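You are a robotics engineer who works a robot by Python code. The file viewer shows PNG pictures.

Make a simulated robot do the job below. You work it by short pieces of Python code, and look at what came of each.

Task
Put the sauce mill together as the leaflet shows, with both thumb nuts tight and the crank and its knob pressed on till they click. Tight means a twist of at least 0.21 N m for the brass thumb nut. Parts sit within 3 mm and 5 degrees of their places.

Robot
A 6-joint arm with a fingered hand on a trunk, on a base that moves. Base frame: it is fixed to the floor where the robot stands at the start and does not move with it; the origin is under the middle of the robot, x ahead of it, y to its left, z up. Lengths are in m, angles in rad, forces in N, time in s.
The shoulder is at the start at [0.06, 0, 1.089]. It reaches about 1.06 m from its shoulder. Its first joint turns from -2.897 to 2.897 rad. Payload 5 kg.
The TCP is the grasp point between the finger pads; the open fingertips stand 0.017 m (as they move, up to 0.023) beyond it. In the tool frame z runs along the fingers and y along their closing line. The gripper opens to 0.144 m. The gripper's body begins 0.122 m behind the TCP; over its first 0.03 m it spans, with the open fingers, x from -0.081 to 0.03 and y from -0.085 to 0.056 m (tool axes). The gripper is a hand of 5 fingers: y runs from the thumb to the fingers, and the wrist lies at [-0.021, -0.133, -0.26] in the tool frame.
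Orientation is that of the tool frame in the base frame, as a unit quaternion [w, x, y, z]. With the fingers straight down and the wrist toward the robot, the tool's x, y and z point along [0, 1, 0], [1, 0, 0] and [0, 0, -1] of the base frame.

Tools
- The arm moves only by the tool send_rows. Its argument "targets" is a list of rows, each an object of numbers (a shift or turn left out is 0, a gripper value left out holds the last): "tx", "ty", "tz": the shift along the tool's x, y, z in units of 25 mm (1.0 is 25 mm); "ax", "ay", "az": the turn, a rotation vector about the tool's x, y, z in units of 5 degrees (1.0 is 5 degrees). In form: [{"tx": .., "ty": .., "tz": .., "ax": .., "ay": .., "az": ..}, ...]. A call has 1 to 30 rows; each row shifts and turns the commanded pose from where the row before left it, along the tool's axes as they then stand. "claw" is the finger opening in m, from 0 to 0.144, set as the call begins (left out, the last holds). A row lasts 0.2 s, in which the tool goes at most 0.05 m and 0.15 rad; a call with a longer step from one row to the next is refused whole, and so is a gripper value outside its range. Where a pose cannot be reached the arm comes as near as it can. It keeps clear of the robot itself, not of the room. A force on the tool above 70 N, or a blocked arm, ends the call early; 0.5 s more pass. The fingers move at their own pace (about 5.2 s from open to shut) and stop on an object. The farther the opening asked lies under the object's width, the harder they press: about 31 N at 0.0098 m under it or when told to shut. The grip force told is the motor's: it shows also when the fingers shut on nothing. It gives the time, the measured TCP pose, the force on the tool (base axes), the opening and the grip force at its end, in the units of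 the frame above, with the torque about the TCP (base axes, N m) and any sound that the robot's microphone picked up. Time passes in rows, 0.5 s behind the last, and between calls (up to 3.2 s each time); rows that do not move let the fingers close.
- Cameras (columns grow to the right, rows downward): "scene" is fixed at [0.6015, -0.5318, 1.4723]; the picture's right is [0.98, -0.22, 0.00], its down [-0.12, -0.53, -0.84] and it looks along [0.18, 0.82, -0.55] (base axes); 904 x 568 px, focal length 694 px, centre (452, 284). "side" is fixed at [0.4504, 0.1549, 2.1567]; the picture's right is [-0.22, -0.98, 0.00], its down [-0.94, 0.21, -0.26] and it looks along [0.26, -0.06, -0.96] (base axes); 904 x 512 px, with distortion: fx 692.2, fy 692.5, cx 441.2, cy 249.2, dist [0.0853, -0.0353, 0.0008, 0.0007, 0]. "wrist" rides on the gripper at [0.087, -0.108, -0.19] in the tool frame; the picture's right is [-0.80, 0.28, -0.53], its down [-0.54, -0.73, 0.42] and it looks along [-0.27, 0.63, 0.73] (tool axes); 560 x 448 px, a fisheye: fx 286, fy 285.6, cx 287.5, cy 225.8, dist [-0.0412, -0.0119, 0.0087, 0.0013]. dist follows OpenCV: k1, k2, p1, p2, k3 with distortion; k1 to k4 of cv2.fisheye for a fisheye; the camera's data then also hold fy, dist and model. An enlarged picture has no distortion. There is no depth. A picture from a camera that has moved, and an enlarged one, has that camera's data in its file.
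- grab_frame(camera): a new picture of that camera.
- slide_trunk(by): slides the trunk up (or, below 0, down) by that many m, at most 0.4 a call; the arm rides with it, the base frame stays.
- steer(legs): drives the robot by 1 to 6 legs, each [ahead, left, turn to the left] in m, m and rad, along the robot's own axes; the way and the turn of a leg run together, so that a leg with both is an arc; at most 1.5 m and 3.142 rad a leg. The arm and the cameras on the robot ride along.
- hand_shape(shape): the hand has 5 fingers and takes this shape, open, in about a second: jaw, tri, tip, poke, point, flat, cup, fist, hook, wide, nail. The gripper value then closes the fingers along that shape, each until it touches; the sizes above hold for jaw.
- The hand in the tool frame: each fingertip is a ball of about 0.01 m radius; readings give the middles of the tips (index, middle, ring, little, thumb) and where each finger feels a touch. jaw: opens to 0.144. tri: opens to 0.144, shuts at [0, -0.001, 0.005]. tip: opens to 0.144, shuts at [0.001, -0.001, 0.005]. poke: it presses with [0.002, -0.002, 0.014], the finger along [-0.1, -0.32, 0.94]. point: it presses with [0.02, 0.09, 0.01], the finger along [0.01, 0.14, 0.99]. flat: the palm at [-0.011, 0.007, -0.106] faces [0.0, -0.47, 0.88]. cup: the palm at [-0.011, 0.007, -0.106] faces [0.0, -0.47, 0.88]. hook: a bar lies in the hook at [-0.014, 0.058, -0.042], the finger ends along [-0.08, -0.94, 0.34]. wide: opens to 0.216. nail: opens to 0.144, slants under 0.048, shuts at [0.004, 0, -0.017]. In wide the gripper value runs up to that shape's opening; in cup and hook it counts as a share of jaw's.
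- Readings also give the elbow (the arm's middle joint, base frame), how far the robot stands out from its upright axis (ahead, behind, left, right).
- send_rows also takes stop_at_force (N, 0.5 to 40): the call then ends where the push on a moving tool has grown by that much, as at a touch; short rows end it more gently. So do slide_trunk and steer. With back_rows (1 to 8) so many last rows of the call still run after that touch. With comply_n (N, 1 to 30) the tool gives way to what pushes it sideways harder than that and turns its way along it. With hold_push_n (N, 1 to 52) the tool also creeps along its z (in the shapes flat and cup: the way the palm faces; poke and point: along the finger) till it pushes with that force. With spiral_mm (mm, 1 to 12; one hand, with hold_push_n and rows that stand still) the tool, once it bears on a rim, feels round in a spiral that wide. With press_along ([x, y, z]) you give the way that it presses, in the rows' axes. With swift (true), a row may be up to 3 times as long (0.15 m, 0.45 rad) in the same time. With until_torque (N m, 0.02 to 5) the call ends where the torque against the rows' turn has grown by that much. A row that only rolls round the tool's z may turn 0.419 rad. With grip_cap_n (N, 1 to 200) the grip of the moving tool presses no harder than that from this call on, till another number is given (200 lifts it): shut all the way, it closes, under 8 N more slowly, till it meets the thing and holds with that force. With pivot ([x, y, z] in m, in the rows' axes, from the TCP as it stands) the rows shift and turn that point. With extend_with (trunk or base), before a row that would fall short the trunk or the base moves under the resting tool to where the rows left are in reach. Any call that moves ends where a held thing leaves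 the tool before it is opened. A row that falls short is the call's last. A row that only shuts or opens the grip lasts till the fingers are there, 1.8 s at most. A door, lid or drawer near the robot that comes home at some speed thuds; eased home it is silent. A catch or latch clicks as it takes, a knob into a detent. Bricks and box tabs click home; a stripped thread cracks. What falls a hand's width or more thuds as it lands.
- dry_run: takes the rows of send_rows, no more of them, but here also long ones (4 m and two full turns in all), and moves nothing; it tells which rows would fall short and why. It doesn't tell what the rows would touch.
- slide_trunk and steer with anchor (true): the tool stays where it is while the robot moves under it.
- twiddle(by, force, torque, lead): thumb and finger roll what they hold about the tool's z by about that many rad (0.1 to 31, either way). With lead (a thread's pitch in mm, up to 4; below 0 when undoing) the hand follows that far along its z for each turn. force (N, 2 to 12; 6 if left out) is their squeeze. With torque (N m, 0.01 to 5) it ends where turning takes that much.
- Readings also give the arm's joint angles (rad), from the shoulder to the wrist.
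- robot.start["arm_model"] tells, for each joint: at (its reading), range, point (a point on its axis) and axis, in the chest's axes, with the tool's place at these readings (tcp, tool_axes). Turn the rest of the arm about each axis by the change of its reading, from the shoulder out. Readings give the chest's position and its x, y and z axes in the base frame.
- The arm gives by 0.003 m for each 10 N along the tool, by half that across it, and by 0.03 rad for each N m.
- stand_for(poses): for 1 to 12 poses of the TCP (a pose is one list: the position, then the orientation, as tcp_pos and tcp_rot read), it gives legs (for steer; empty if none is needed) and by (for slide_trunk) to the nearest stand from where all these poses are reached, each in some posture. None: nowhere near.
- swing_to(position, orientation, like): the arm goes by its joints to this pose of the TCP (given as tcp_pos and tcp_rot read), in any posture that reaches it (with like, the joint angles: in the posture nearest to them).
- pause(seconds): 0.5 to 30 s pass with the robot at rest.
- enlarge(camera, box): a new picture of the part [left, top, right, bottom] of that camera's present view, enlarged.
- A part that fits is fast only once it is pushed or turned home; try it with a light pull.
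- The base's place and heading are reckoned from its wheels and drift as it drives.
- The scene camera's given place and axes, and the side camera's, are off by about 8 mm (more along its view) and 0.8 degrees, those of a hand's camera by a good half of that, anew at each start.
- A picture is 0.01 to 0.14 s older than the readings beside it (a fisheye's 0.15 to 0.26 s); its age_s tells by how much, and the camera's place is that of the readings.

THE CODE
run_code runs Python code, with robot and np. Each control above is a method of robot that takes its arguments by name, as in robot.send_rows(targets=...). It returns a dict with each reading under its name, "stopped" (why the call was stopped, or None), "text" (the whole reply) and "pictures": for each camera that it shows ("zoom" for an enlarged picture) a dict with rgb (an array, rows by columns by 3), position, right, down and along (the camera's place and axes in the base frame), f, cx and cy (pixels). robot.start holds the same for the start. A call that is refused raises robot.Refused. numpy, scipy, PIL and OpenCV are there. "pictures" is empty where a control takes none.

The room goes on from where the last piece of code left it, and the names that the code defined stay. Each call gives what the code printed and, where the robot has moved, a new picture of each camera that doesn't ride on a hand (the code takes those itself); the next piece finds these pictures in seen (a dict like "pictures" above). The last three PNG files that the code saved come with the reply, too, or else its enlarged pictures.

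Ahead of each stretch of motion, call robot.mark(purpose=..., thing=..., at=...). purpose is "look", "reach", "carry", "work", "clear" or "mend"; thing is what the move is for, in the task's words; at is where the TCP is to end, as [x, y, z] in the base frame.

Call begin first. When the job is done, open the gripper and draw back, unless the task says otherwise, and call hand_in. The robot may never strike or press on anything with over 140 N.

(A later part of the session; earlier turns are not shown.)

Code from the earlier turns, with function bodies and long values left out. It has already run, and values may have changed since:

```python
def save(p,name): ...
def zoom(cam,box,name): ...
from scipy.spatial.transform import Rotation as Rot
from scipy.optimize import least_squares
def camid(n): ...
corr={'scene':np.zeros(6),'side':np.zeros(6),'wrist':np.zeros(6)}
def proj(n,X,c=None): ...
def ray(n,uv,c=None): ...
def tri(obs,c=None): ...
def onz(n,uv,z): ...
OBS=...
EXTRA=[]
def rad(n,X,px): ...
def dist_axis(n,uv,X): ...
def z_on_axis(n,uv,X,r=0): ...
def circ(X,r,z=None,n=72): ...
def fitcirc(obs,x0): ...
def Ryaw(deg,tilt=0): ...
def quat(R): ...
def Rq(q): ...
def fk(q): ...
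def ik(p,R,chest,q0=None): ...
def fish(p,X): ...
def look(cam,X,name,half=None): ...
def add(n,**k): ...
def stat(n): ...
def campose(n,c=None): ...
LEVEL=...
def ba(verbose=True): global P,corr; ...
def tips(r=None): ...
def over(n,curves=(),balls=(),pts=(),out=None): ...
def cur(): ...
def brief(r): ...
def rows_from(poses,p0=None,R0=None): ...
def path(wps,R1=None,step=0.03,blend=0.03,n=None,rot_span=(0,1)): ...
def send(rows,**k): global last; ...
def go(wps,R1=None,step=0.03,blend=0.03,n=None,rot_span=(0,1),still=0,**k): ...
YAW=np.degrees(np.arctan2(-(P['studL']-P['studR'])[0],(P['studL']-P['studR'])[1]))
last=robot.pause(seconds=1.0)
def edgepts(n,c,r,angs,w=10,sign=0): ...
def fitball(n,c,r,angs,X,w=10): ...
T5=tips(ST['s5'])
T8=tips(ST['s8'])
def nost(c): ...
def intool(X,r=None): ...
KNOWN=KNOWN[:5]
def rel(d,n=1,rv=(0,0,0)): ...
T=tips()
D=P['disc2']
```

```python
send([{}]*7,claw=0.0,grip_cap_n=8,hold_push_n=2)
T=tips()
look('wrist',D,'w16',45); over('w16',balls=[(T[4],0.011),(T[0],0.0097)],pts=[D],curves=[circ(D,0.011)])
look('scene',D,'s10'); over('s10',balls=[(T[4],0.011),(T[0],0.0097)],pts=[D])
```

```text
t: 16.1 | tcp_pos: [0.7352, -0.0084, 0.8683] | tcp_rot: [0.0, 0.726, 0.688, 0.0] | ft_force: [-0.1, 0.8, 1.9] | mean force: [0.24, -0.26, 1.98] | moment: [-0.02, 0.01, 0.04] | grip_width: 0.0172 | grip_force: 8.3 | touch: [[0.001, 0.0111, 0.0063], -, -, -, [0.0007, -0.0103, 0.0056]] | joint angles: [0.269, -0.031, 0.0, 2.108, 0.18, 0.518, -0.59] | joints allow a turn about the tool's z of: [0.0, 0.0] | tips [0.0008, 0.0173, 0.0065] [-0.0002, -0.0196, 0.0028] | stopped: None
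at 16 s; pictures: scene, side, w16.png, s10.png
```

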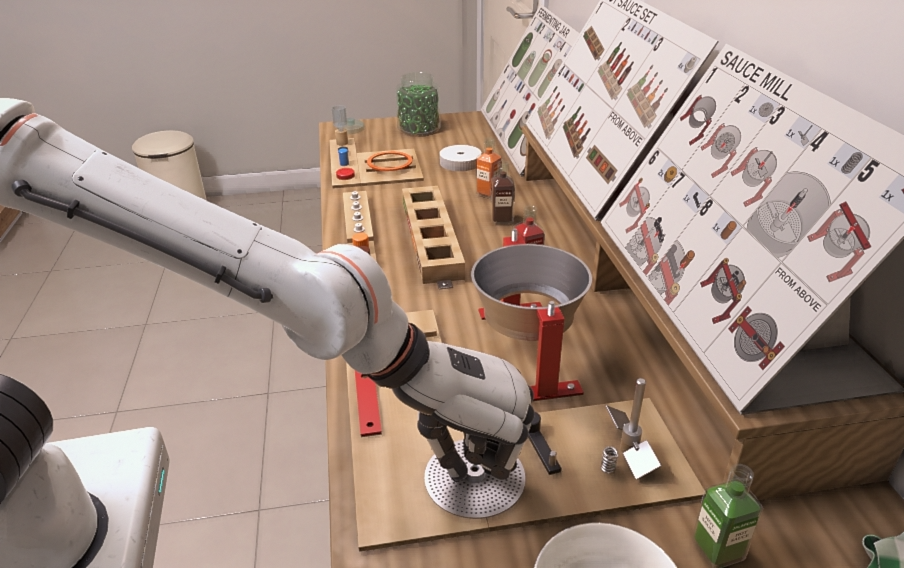

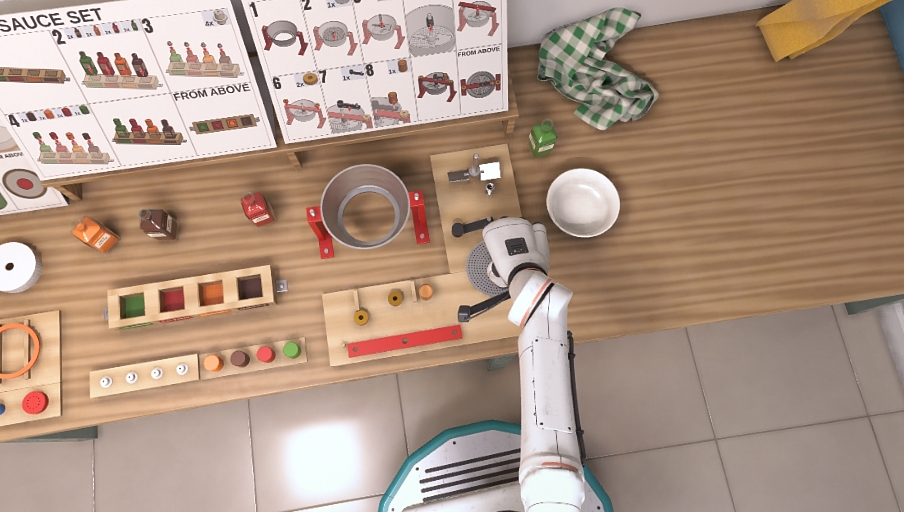

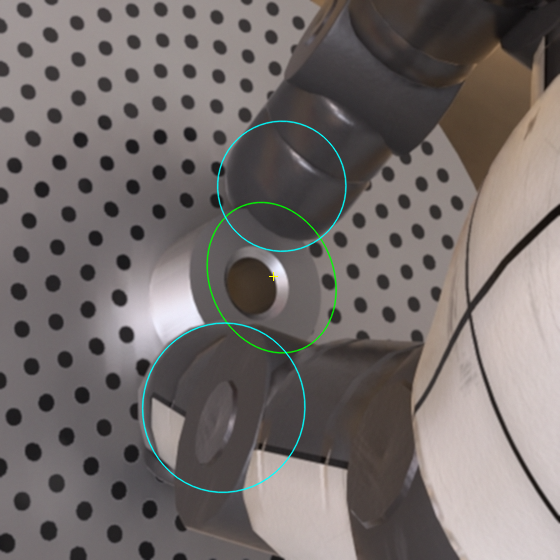

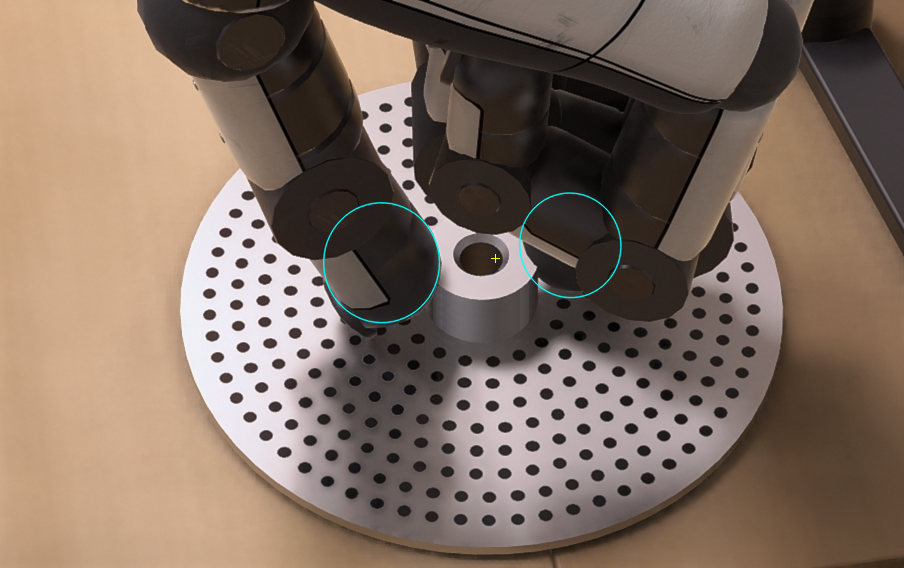

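```python
C=(P['studL']+P['studR'])/2
robot.mark(purpose='carry',thing='sieve disc',at=[C[0],C[1],0.932])
send(rel([0,0,0.004],1)+rel([0,0,0.024],3)+[{}])
T=tips(); X=cur()[0]-[0,0,0.012]
look('wrist',X,'w17',70); over('w17',balls=[(T[4],0.011),(T[0],0.0097)])
look('scene',X,'s11'); over('s11',balls=[(T[4],0.011),(T[0],0.0097)])
```

```text
t: 17.4 | tcp_pos: [0.7354, -0.0093, 0.8953] | tcp_rot: [0.0, 0.726, 0.688, -0.001] | ft_force: [0.2, -0.2, -1.3] | moment: [0.02, -0.01, 0.0] | grip_width: 0.0171 | grip_force: 7.8 | touch: [[0.0007, 0.0099, 0.0074], -, -, -, [0.0001, -0.0119, 0.0069]] | joint angles: [0.267, -0.059, 0.0, 2.07, 0.119, 0.593, -0.564] | joints allow a turn about the tool's z of: [0.0, -1.92] | tips [0.0008, 0.0173, 0.0065] [-0.0002, -0.0196, 0.0028] | stopped: None
at 17 s; pictures: scene, side, w17.png, s11.png
```

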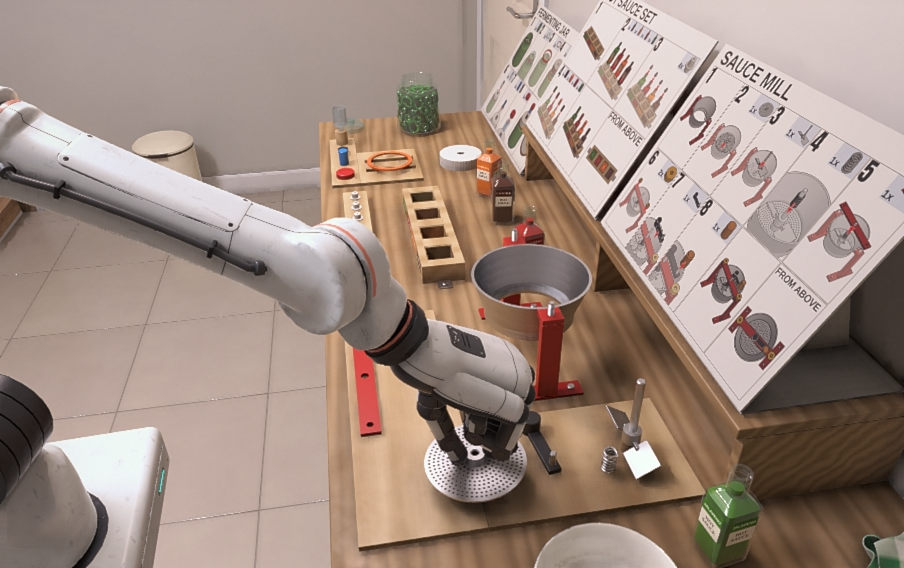

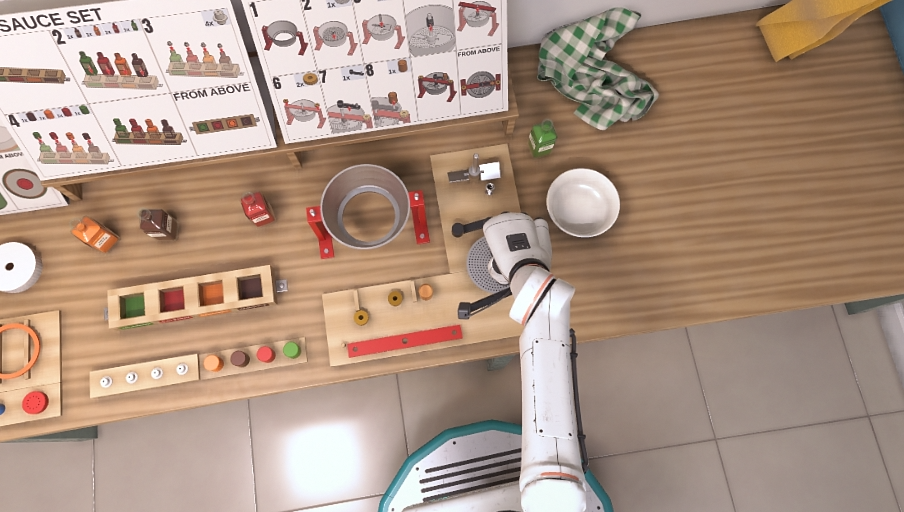

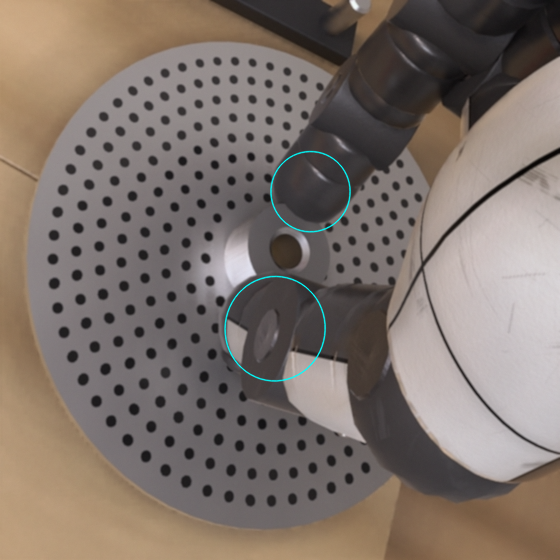

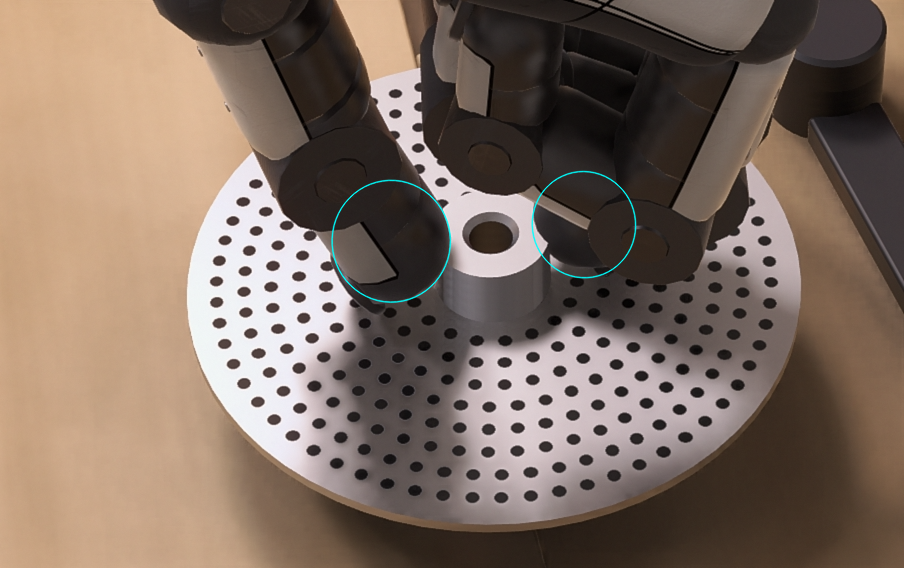

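```python
def circ3(c,nrm,r,angs):
    nrm=np.array(nrm,float)/np.linalg.norm(nrm); a=np.cross([0,1,0],nrm);a/=np.linalg.norm(a);b=np.cross(nrm,a); t=np.radians(angs)[:,None]
    return np.array(c)+r*(a*np.cos(t)+b*np.sin(t))
def fitcircle3(obs,c0,r):
    rays=[ray(n,uv) for n,uv in obs]
    def res(x):
        nr=np.array([x[3],x[4],1]); return [1000*(np.linalg.norm(o+d*((x[:3]-o)@nr)/(d@nr)-x[:3])-r) for o,d in rays]
    s=least_squares(res,[*c0,0,0],loss='soft_l1',f_scale=0.3); return s.x,np.round(s.fun,1)
H=tri(dict(w17=(290,250),s11=(490.5,232.5))); print('hub in tool',intool(H))
x,f=fitcircle3([('w17',u) for u in [(222,42),(29,250),(262,528),(300,56),(420,168),(75,115),(100,453)]]+[('s11',u) for u in [(187,292),(801,285),(495,524),(400,71),(240,160)]],H-[0,0,0.013],0.0578); print(intool(x[:3]),np.degrees(x[3:]),f)
p=cur()[0]; off=x[:3]-p
go([[p[0],p[1]+0.01,1.035],[C[0]-off[0],C[1]-off[1],1.035],[C[0]-off[0],C[1]-off[1],0.985]],Ryaw(YAW),step=0.025,blend=0.045,still=1)
look('wrist',cur()[0]-[0,0,0.02],'w18',110); over('w18',pts=[P['studL'],P['studR']],curves=[circ(C,0.0806,0.9705)])
look('scene',cur()[0]-[0,0,0.01],'s12',60); over('s12',pts=[P['studL'],P['studR']])
```

```text
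hub in tool [ 0.00112545 -0.00018358  0.00556109]
[0.00097467 0.00014332 0.01720799] [-2.84002306  0.92652695] [-0.2 -0.1 -0.3  0.4  0.   0.2  0.   0.2 -0.   0.1 -0.4  0.8]
t: 21.6 | tcp_pos: [0.867, 0.2116, 0.9871] | tcp_rot: [0.0, 0.725, 0.689, 0.0] | ft_force: [-0.6, 0.2, -1.5] | moment: [0.05, -0.01, 0.03] | grip_width: 0.0172 | grip_force: 8.3 | touch: [[0.0008, 0.0108, 0.0075], -, -, -, [0.0009, -0.0112, 0.0072]] | joint angles: [-0.211, 0.243, 0.0, 1.485, -0.464, 0.927, 0.119] | joints allow a turn about the tool's z of: [1.571, -1.745] | tips [0.0008, 0.0173, 0.0065] [0.0018, -0.0198, 0.0043] | stopped: None
at 22 s; pictures: scene, side, w18.png, s12.png
```

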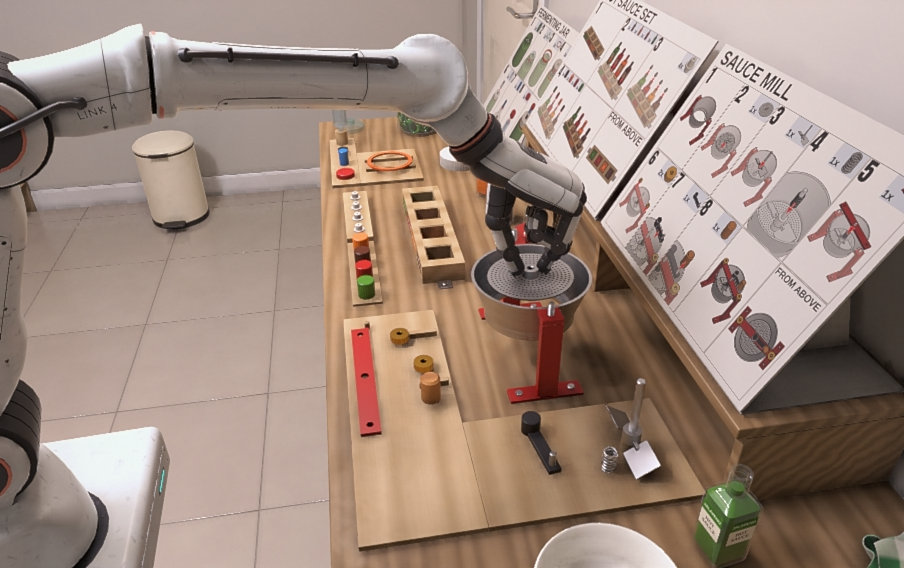

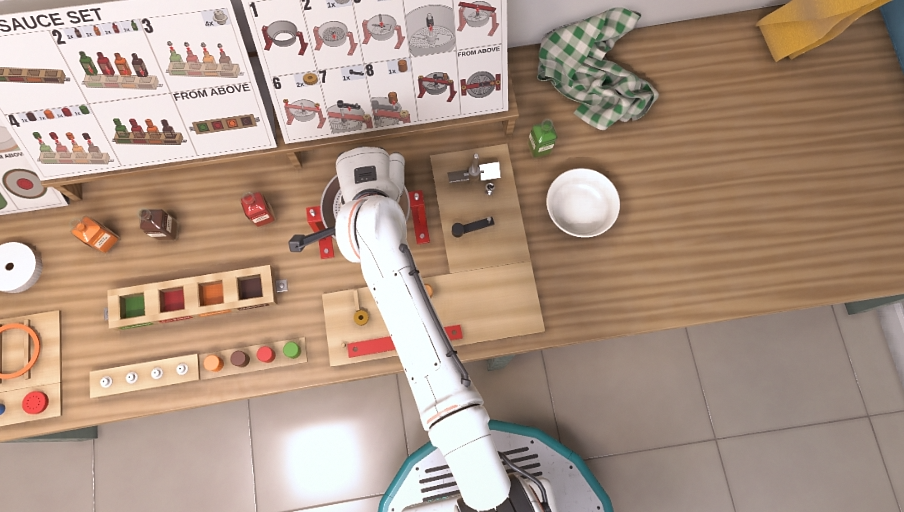

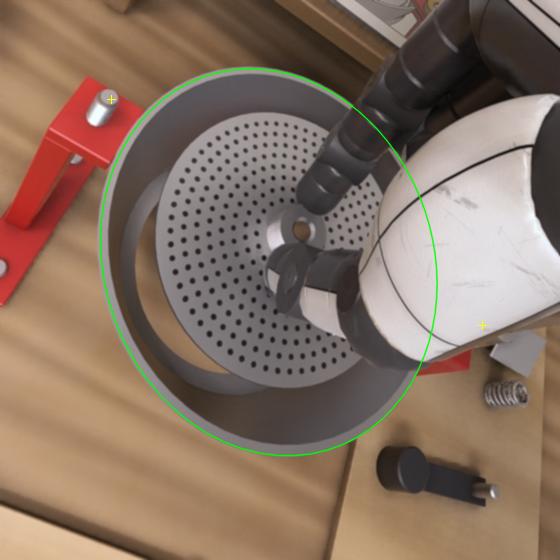

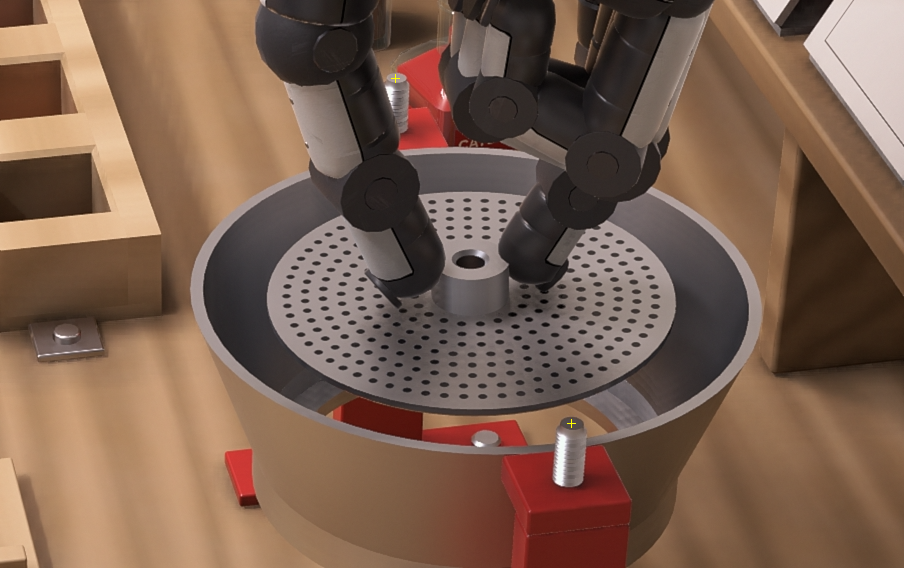

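```python
KNOWN=[(n,X,uv,7) for n,X,uv,s in KNOWN]
add('w18',studL=(110,97),hub=(413.5,470.5),pin=(494.5,492.5),disc3=(302.5,228.5)); add('s12',disc3=(470.5,259.5),studR=(571,423.5),studL=(396,78))
ba()
C=(P['studL']+P['studR'])/2
x,f=fitcircle3([('w18',u) for u in [(265,112),(156,232),(289,387),(200,138),(200,343),(360,357)]]+[('s12',u) for u in [(267,298),(676,298),(470,409),(465,191)]],P['disc3']-[0,0,0.012],0.0578); print(x[:3],intool(x[:3]),np.degrees(x[3:]),f)
print(C,intool(P['disc3']))
print('rim',fitcirc([('t3',u) for u in [(209,230),(648,225),(430,20),(425,436)]]+[('s3',u) for u in [(277,165),(637,178),(450,72),(440,265)]],[*C,0.08]))
for z in [0.906,0.908,0.91,0.912]:
    print(z,[round(np.linalg.norm(onz('t3',u,z)[:2]-C[:2])*1000,1) for u in [(316,275),(574,272),(445,152),(445,398)]], round(np.linalg.norm(onz('s3',(450,211),z)[:2]-C[:2])*1000,1))
```

```text
scene [-0.4 -1.3 -5.8] [-0.28 -0.37  0.74]
side [-6.7 -0.6  1.3] [-0.42 -0.07 -0.44]
wrist [ 0.7 -1.6 -2.1] [ 0.   -0.05 -0.1 ]
0.0 [0.7 0.5 1.2] [-0.11  0.1   0.2 ]
1.8 [-0.   0.3 -0. ] [-0.03 -0.01 -0.04]
5.1 [-0.4  0.  -0.6] [-0.04 -0.08  0.06]
8.7 [ 0.2 -0.2  0.2] [-0.02  0.06  0.03]
10.7 [ 0.1 -0.1  0. ] [ 0.01  0.01 -0.  ]
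21.6 [-0.1  0.1  0.2] [ 0.07 -0.01 -0.06]
shaft [ 0.9266 -0.0078  0.9561] [0.7 0.8 0.9] maxres (0.9, 'w2')
hub [0.8205 0.0487 0.8704] [0.7 0.7 0.9] maxres (1.4, 'w2')
pin [ 0.826  -0.0148  0.8736] [0.7 0.7 0.9] maxres (1.5, 'w2')
spring [ 0.8889 -0.0316  0.8767] [0.7 0.8 1. ] maxres (1.6, 'w2')
boltR [0.8271 0.1179 0.8483] [0.7 0.8 0.9] maxres (0.7, 'w2')
boltL [0.8367 0.3067 0.8482] [1.  0.9 1. ] maxres (0.3, 'w6')
studR [0.8632 0.1175 0.9879] [0.7 0.8 0.9] maxres (1.2, 'w6')
studL [0.8726 0.3048 0.9878] [0.9 0.9 0.9] maxres (1.0, 't3')
nut1 [0.6908 0.2636 0.8626] [0.8 0.9 1. ] maxres (0.3, 'w4')
nut2 [0.7131 0.1939 0.8626] [0.7 0.8 0.9] maxres (0.7, 'w1')
knob [0.7119 0.1341 0.8846] [0.7 0.8 0.9] maxres (1.5, 'w1')
barL [0.6355 0.285  0.8549] [0.8 0.9 0.9] maxres (0.4, 'w1')
barM [0.6315 0.1914 0.8548] [0.7 0.8 0.9] maxres (0.7, 'w7')
barR [0.6273 0.0979 0.855 ] [0.6 0.7 0.9] maxres (0.5, 'w4')
disc [ 0.7    -0.002   0.8637] [0.6 0.7 0.9] maxres (1.0, 't4')
cA1 [0.6152 0.3359 0.8482] [0.9 1.  0.9] maxres (0.8, 'w1')
cA2 [ 0.5945 -0.0708  0.8481] [0.7 0.8 0.9] maxres (1.3, 'w2')
cB1 [0.9895 0.0677 0.8482] [0.9 0.9 1. ] maxres (3.0, 'w2')
cAB [ 0.733  -0.0777  0.848 ] [0.7 0.7 0.9] maxres (2.5, 'w5')
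cA3 [0.7534 0.3291 0.8483] [0.9 0.9 1. ] maxres (0.5, 'w4')
disc2 [ 0.7376 -0.0099  0.8636] [0.6 0.7 0.9] maxres (0.1, 's8')
disc3 [0.8672 0.2125 0.9795] [0.8 0.8 0.9] maxres (0.4, 'w18')
extra [ 0.6 -0.2  0.  -1.  -0.3  0.1 -0.5  0.4 -0.5 -0.1]
[0.86734393 0.21157401 0.96821812] [-8.45831115e-06  3.44807048e-04  1.88818827e-02] [-2.60526986  1.07460037] [ 0.1  0.3  0.2 -0.5 -0.7 -0.2  0.2  0.  -0.  -0. ]
[0.86792063 0.21113958 0.98787342] [0.00086356 0.00016395 0.00760169]
rim (array([0.8680425 , 0.21062726, 0.97019111, 0.08066238]), array([ 0.2,  0.2, -0.1,  0.1, -0.2, -0. ,  0. , -0. ]))
0.906 [np.float64(49.8), np.float64(50.0), np.float64(51.4), np.float64(48.4)] 55.4
0.908 [np.float64(49.5), np.float64(50.1), np.float64(50.7), np.float64(49.0)] 52.4
0.91 [np.float64(49.2), np.float64(50.2), np.float64(49.9), np.float64(49.5)] 49.5
0.912 [np.float64(48.9), np.float64(50.4), np.float64(49.2), np.float64(50.1)] 46.5
at 22 s; pictures: none, as the robot has not moved
```

```python
p,R=cur(); R1=Rot.from_rotvec([0.012,0.04,0]).as_matrix()@R; q=p+[0.0014,-0.0009,0]
poses=path([[q[0],q[1],0.939]],R1,n=10)+[(np.array([q[0],q[1],z]),R1) for z in np.arange(0.938,0.9265,-0.001)]
send(rows_from(poses),stop_at_force=2.5)
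look('wrist',cur()[0]-[0,0,0.02],'w19',80); over('w19',pts=[P['studL'],[C[0],C[1],0.9255]],curves=[circ(C,0.0578,0.913)])
look('scene',cur()[0]+[0,0,0.02],'s13',60)
```

```text
t: 25.3 | tcp_pos: [0.8689, 0.21, 0.9344] | tcp_rot: [-0.016, 0.725, 0.689, -0.01] | ft_force: [0.2, 1.4, -0.3] | moment: [0.01, 0.04, 0.0] | grip_width: 0.0163 | grip_force: 8.5 | touch: [[0.0012, 0.0115, 0.0066], -, -, -, [0.0014, -0.0109, 0.0074]] | joint angles: [-0.201, 0.286, 0.0, 1.545, -0.426, 0.841, 0.145] | joints allow a turn about the tool's z of: [1.571, -1.745] | stopped in row 15: the force on the tool changed by as much as was asked; the commanded pose now lies on the row's line, as far along as the tool got | tips [0.0007, 0.0177, 0.0059] [0.0009, -0.019, 0.0039] | stopped: stopped in row 15: the force on the tool changed by as much as was asked; the commanded pose now lies on the row's line, as far along as the tool got
at 25 s; pictures: scene, side, w19.png, s13.png
```

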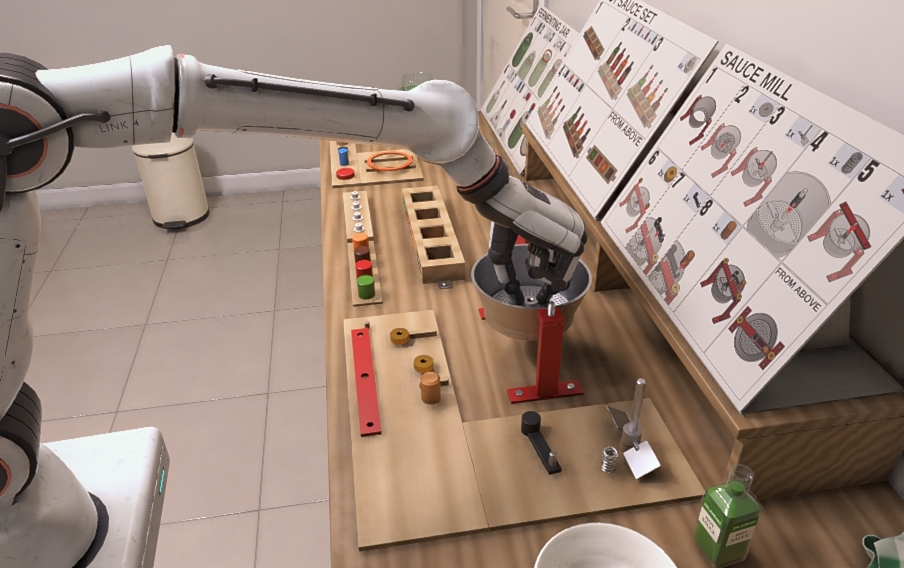

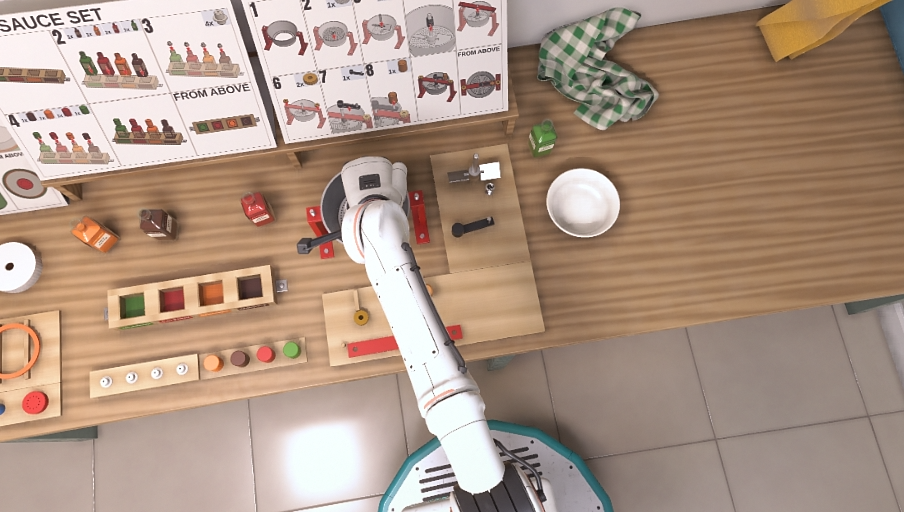

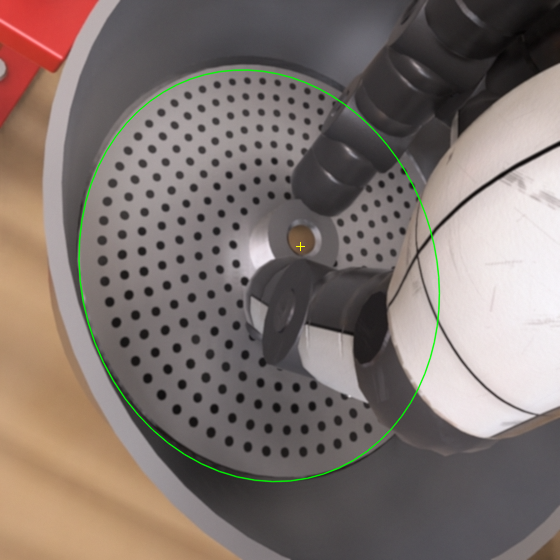

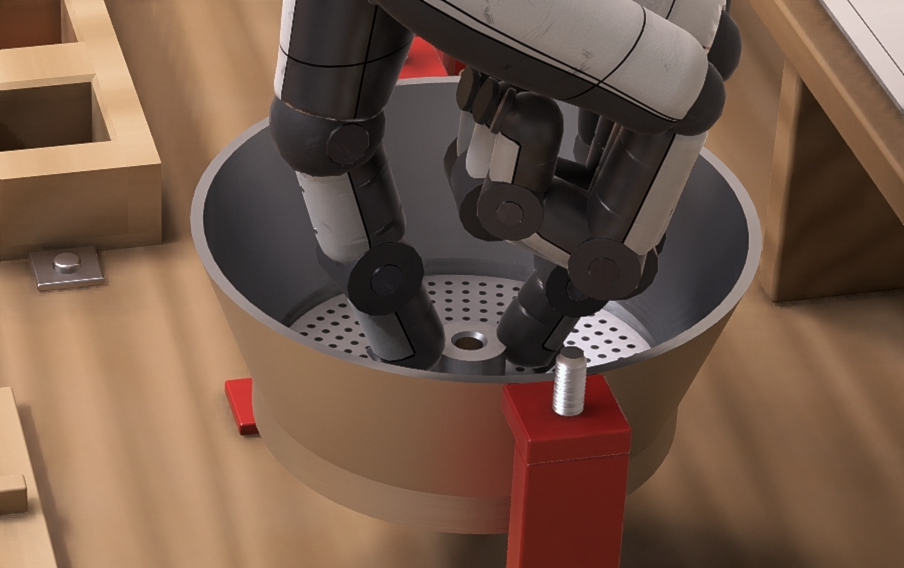

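```python
H=tri(dict(w19=(305,238),s13=(469.5,340.5))); print(H,intool(H))
x,f=fitcircle3([('w19',u) for u in [(245,70),(81,250),(285,476),(150,100),(140,410),(370,450)]]+[('s13',u) for u in [(300,322),(650,342),(470,275),(340,292),(620,310)]],H-[0,0,0.012],0.0578); print(x[:3],np.degrees(x[3:]),f)
send([{}]*5,hold_push_n=3)
look('wrist',cur()[0]-[0,0,0.02],'w19',80); over('w19',pts=[P['studL'],[C[0],C[1],0.9255]],curves=[circ(C,0.0578,0.913)])
look('scene',cur()[0]+[0,0,0.0],'s13'); over('s13',curves=[circ(C,0.0578,0.913)])
```

```text
[0.86940204 0.21143112 0.9274756 ] [0.0014026  0.00068436 0.00691461]
[0.86896379 0.21088164 0.91522064] [-0.65149179  2.92054508] [-1.4 -0.1 -0.2 -0.   0.1 -0.2 -0.1 -0.1 -0.4  2.4  2. ]
t: 26.4 | tcp_pos: [0.8696, 0.2091, 0.9314] | tcp_rot: [-0.015, 0.725, 0.688, -0.009] | ft_force: [-0.2, 0.5, 2.4] | mean force: [-0.29, 1.64, 0.25] | moment: [0.03, -0.01, -0.03] | grip_width: 0.0162 | grip_force: 7.8 | touch: [[0.0018, 0.0125, 0.0089], -, -, -, [0.0009, -0.0111, 0.007]] | joint angles: [-0.201, 0.288, 0.0, 1.55, -0.424, 0.833, 0.148] | joints allow a turn about the tool's z of: [1.571, -1.745] | tips [0.0007, 0.0177, 0.0059] [0.0009, -0.019, 0.0039] | stopped: None
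at 26 s; pictures: scene, side, w19.png, s13.png
```

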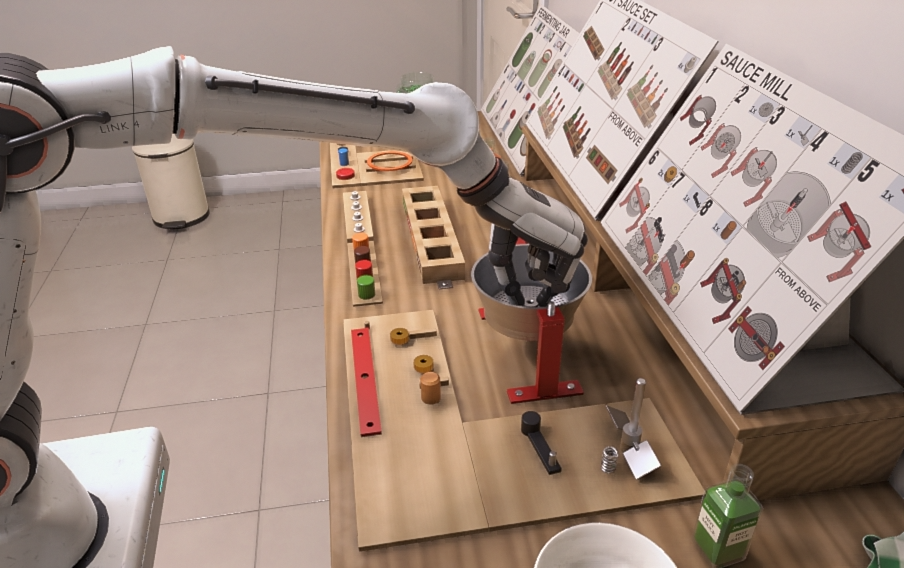

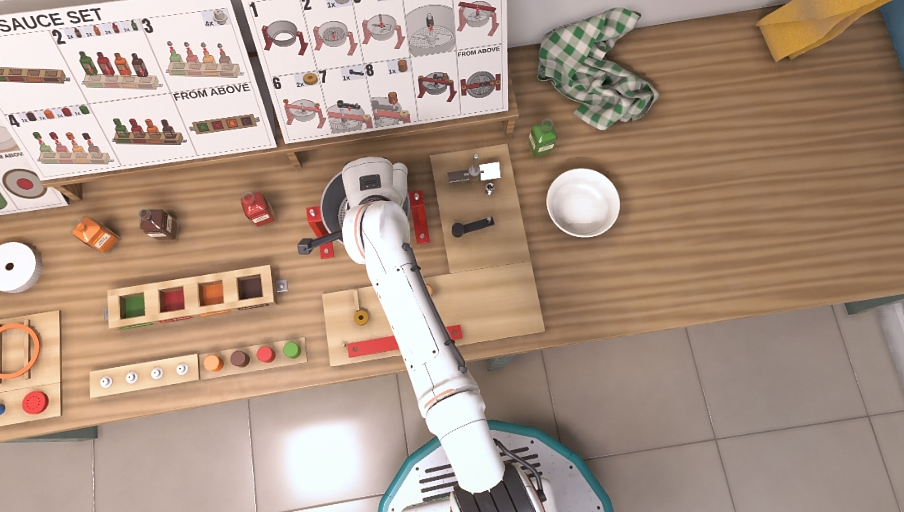

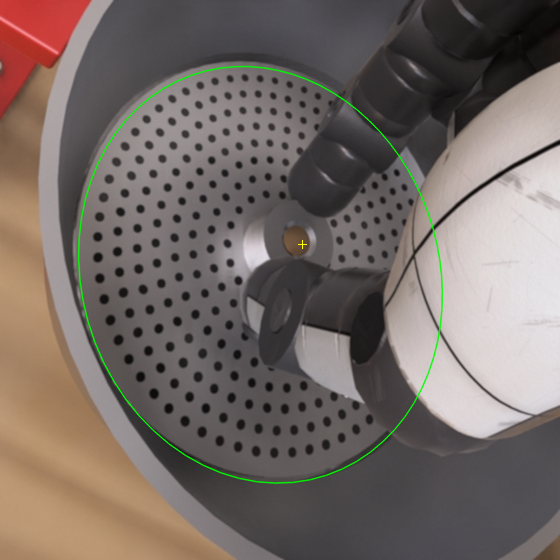

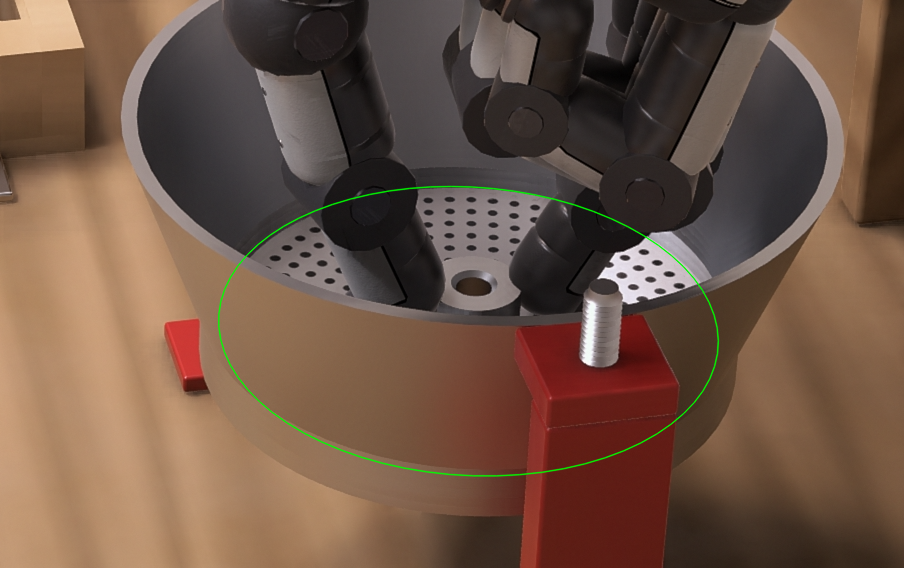

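```python
YAW=np.degrees(np.arctan2(-(P['studL']-P['studR'])[0],(P['studL']-P['studR'])[1]))
def yawof(a,b): d=a-b; return np.degrees(np.arctan2(-d[0],d[1]))
print('mill',YAW,'rotor',yawof(onz('t1',(372,147.5),0.875),onz('t1',(473,132.5),0.875)),yawof(onz('t1',(450,102),0.875),onz('t1',(548,88),0.875)),yawof(onz('t1',(296,189),0.875),onz('t1',(394,175),0.875)))
robot.mark(purpose='clear',thing='sieve disc',at=[0.869,0.209,1.03])
send([{}]*2,claw=0.032)
S=P['shaft']; p=cur()[0]
robot.mark(purpose='reach',thing='rotor',at=[S[0],S[1],0.946])
go([[p[0],p[1],1.045],[S[0],S[1],1.045],[S[0],S[1],0.975]],Ryaw(YAW),step=0.03,blend=0.045,still=1)
T=tips()
look('wrist',S-[0,0,0.03],'w20',60); over('w20',balls=[(T[4],0.011),(T[0],0.0097)],pts=[S,P['spring']])
look('side',[C[0],C[1],0.93],'t5'); over('t5',pts=[[C[0],C[1],0.9255]])
look('scene',[C[0],C[1],0.95],'s14'); over('s14',pts=[[C[0],C[1],0.9255]])
```

```text
mill -2.880225990389148 rotor -3.123738309787424 -3.4370672060106453 -3.4805372516812243
t: 28.1 | tcp_pos: [0.8692, 0.209, 0.9313] | tcp_rot: [-0.015, 0.725, 0.689, -0.009] | ft_force: [-0.9, 1.2, 3.8] | mean force: [-0.58, 0.31, 2.73] | moment: [0.05, -0.1, 0.05] | grip_width: 0.0345 | grip_force: 0.1 | touch: [[0.0036, 0.0303, 0.018], -, -, -, -] | joint angles: [-0.201, 0.286, 0.0, 1.553, -0.424, 0.829, 0.15] | joints allow a turn about the tool's z of: [1.571, -1.745] | tips [0.0002, 0.0276, 0.0063] [-0.0005, -0.0271, 0.0041] | stopped: None
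t: 31.9 | tcp_pos: [0.9287, -0.0058, 0.9736] | tcp_rot: [-0.003, 0.722, 0.692, 0.001] | ft_force: [-0.7, -0.3, -0.1] | moment: [0.01, -0.01, -0.06] | grip_width: 0.0365 | grip_force: 0.1 | joint angles: [0.182, 0.428, 0.0, 1.265, -0.133, 0.953, -0.443] | joints allow a turn about the tool's z of: [1.571, -1.047] | tips [0.0066, 0.0251, 0.004] [-0.0005, -0.0271, 0.0041] | stopped: None
at 32 s; pictures: scene, side, w20.png, t5.png, s14.png
```

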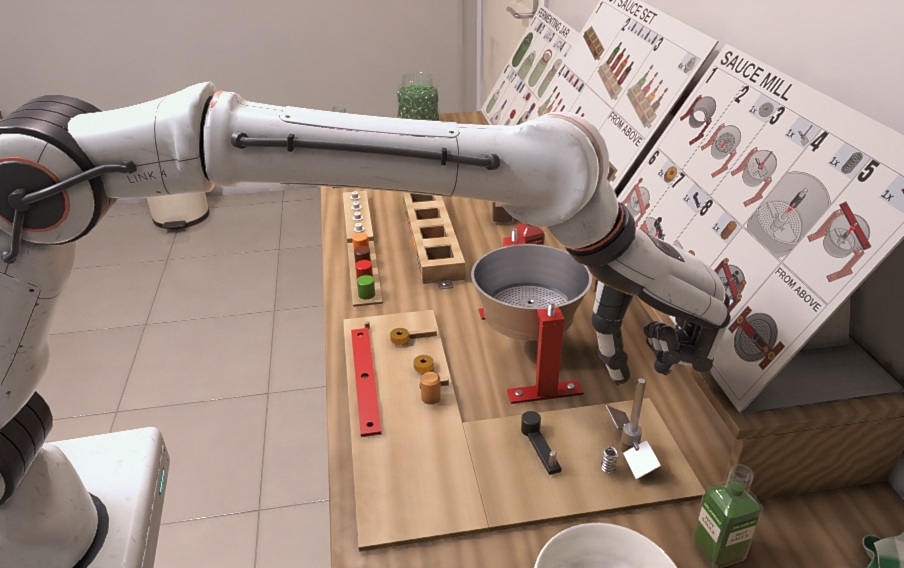

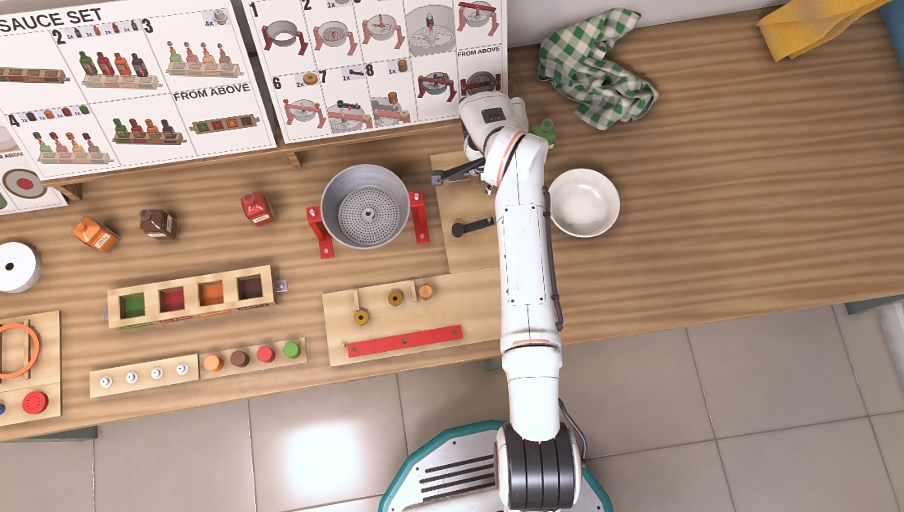

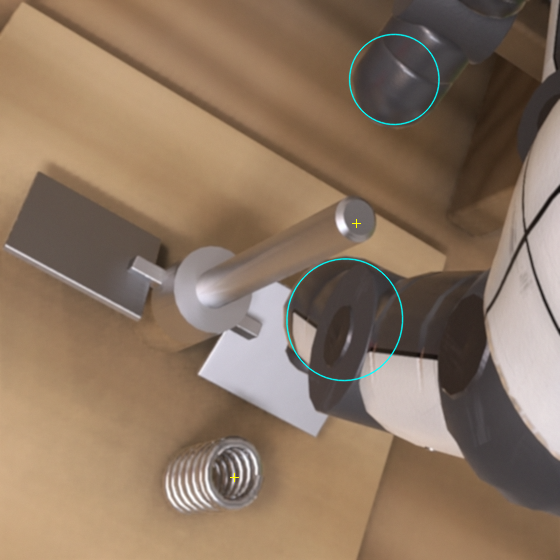

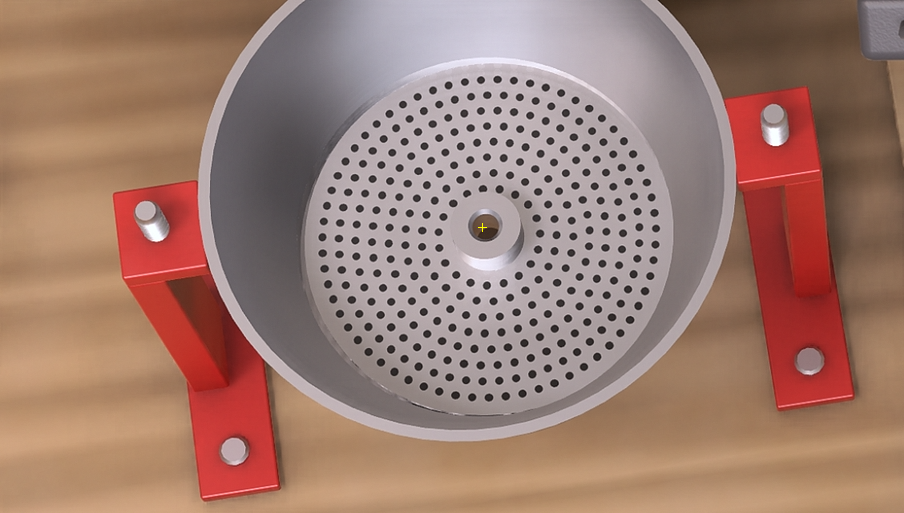

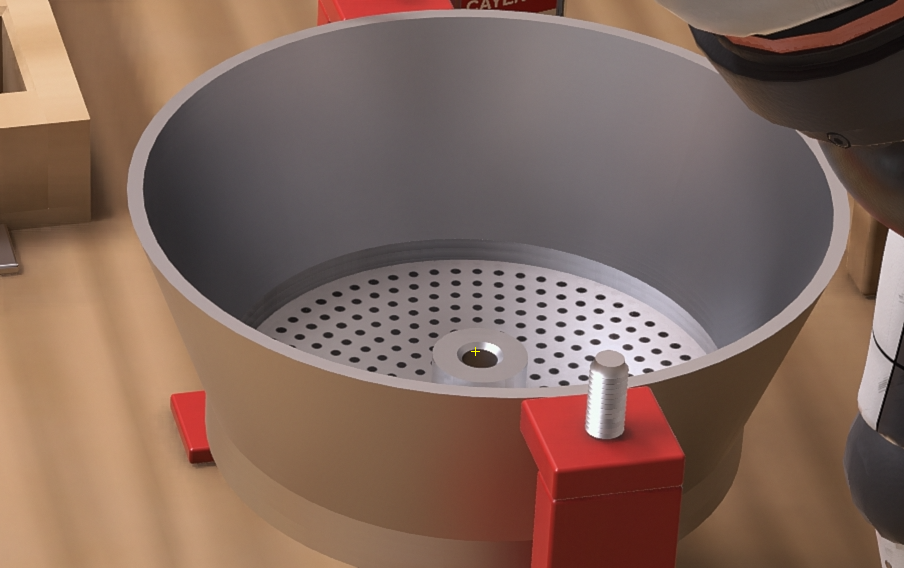

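```python
print(last['text'])
add('t5',seat=(485.5,225.5)); add('s14',seat=(480,354.5)); add('w20',shaft=(357,219),cB1=(24,3))
ba(False); print(P['seat'],P['shaft'],intool(P['shaft']),corr[31.9],corr['wrist'])
look('wrist',cur()[0]+[0.02,0,0.04],'w21',70)
look('scene',cur()[0]+[0.0,0,0.02],'s15'); over('s15',balls=[(T[4],0.011),(T[0],0.0097)],pts=[S,P['spring']])
```

```text
t: 31.9
tcp_pos: [0.9287, -0.0058, 0.9736]
tcp_rot: [-0.003, 0.722, 0.692, 0.001]
ft_force: [-0.7, -0.3, -0.1]
moment: [0.01, -0.01, -0.06]
grip_width: 0.0365
grip_force: 0.1
shape: tip
fingertips: [[0.0066, 0.0251, 0.004], [-0.0178, -0.0045, -0.0679], [-0.0361, -0.0098, -0.0793], [-0.0517, -0.0117, -0.0879], [-0.0005, -0.0271, 0.0041]]
joint angles: [0.182, 0.428, 0.0, 1.265, -0.133, 0.953, -0.443]
elbow: [0.39, 0.0513, 1.2463]
joints allow a turn about the tool's z of: [1.571, -1.047]
trunk travel left (down, up): [-0.349, 0.241]
robot x, y, heading: [0.149, 0.0864, 0.0]
stands out: [0.843, 0.319, 0.319, 0.319]
chest position: [0.1504, 0.0843, 0.9394]
chest axes: [[1.0, -0.0028, -0.0014], [0.0028, 1.0, -0.0001], [0.0014, 0.0001, 1.0]]
[0.8686964  0.21013288 0.92532752] [ 0.926902   -0.00765563  0.95609239] [-0.00202816 -0.00166609  0.01750152] [-5.61254557e-05  2.51109746e-04 -4.91537377e-05 -9.29337934e-04
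 -4.07901630e-04 -4.43074403e-04] [ 8.16503890e-04 -1.63245557e-03 -2.32742566e-03  7.27586263e-05
 -1.31972323e-03 -2.21759485e-03]
at 32 s; pictures: w21.png, s15.png
```

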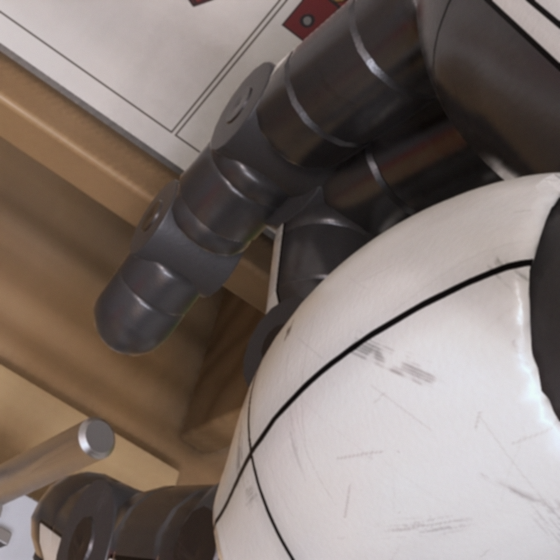

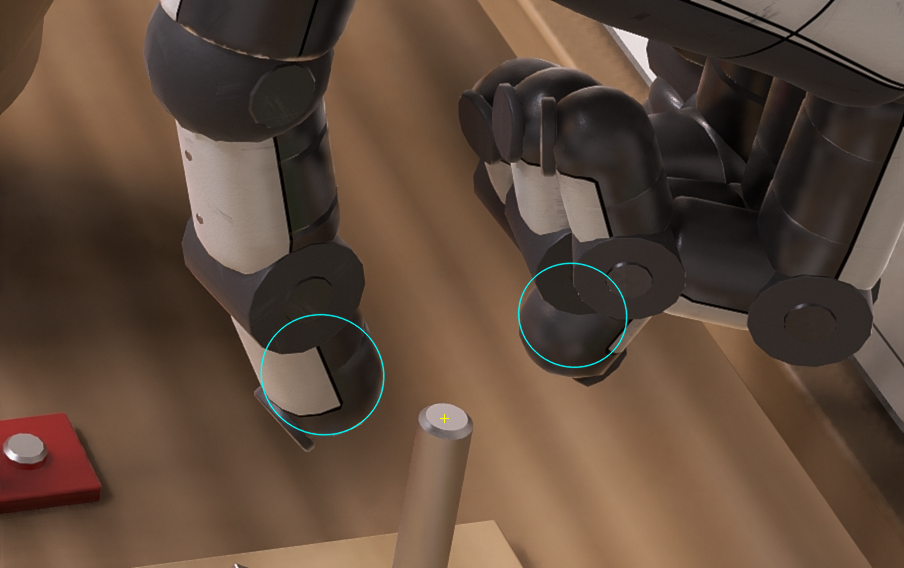

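```python
S=P['shaft']; p=cur()[0]
go([[S[0]+0.0003,S[1]-0.001,0.964],[S[0]+0.0003,S[1]-0.001,0.946]],Ryaw(YAW),step=0.008,blend=0.005,claw=0.02,still=1)
T=tips(); print(intool(S), last['fingertips'])
look('wrist',cur()[0]-[0,0,0.005],'w21'); over('w21',balls=[(T[4],0.011),(T[0],0.0097)],pts=[S])
look('scene',cur()[0]-[0,0,0.02],'s15'); over('s15',balls=[(T[4],0.011),(T[0],0.0097)],pts=[S,P['spring']])
```

```text
t: 33.8 | tcp_pos: [0.9252, -0.0117, 0.9462] | tcp_rot: [0.002, 0.725, 0.688, -0.002] | ft_force: [0.3, 0.1, 0.6] | moment: [0.02, 0.0, -0.02] | grip_width: 0.0296 | grip_force: 8.3 | joint angles: [0.185, 0.422, 0.0, 1.339, -0.113, 0.866, -0.421] | joints allow a turn about the tool's z of: [1.571, -1.222] | tips [0.007, 0.0214, 0.0044] [0.0007, -0.0118, 0.0025] | stopped: None
[ 0.00407187  0.00148947 -0.00991537] [[0.007, 0.0214, 0.0044], [-0.0193, -0.0065, -0.0798], [-0.036, -0.0077, -0.0903], [-0.0524, -0.0086, -0.0974], [0.0007, -0.0118, 0.0025]]
at 34 s; pictures: scene, side, w21.png, s15.png
```

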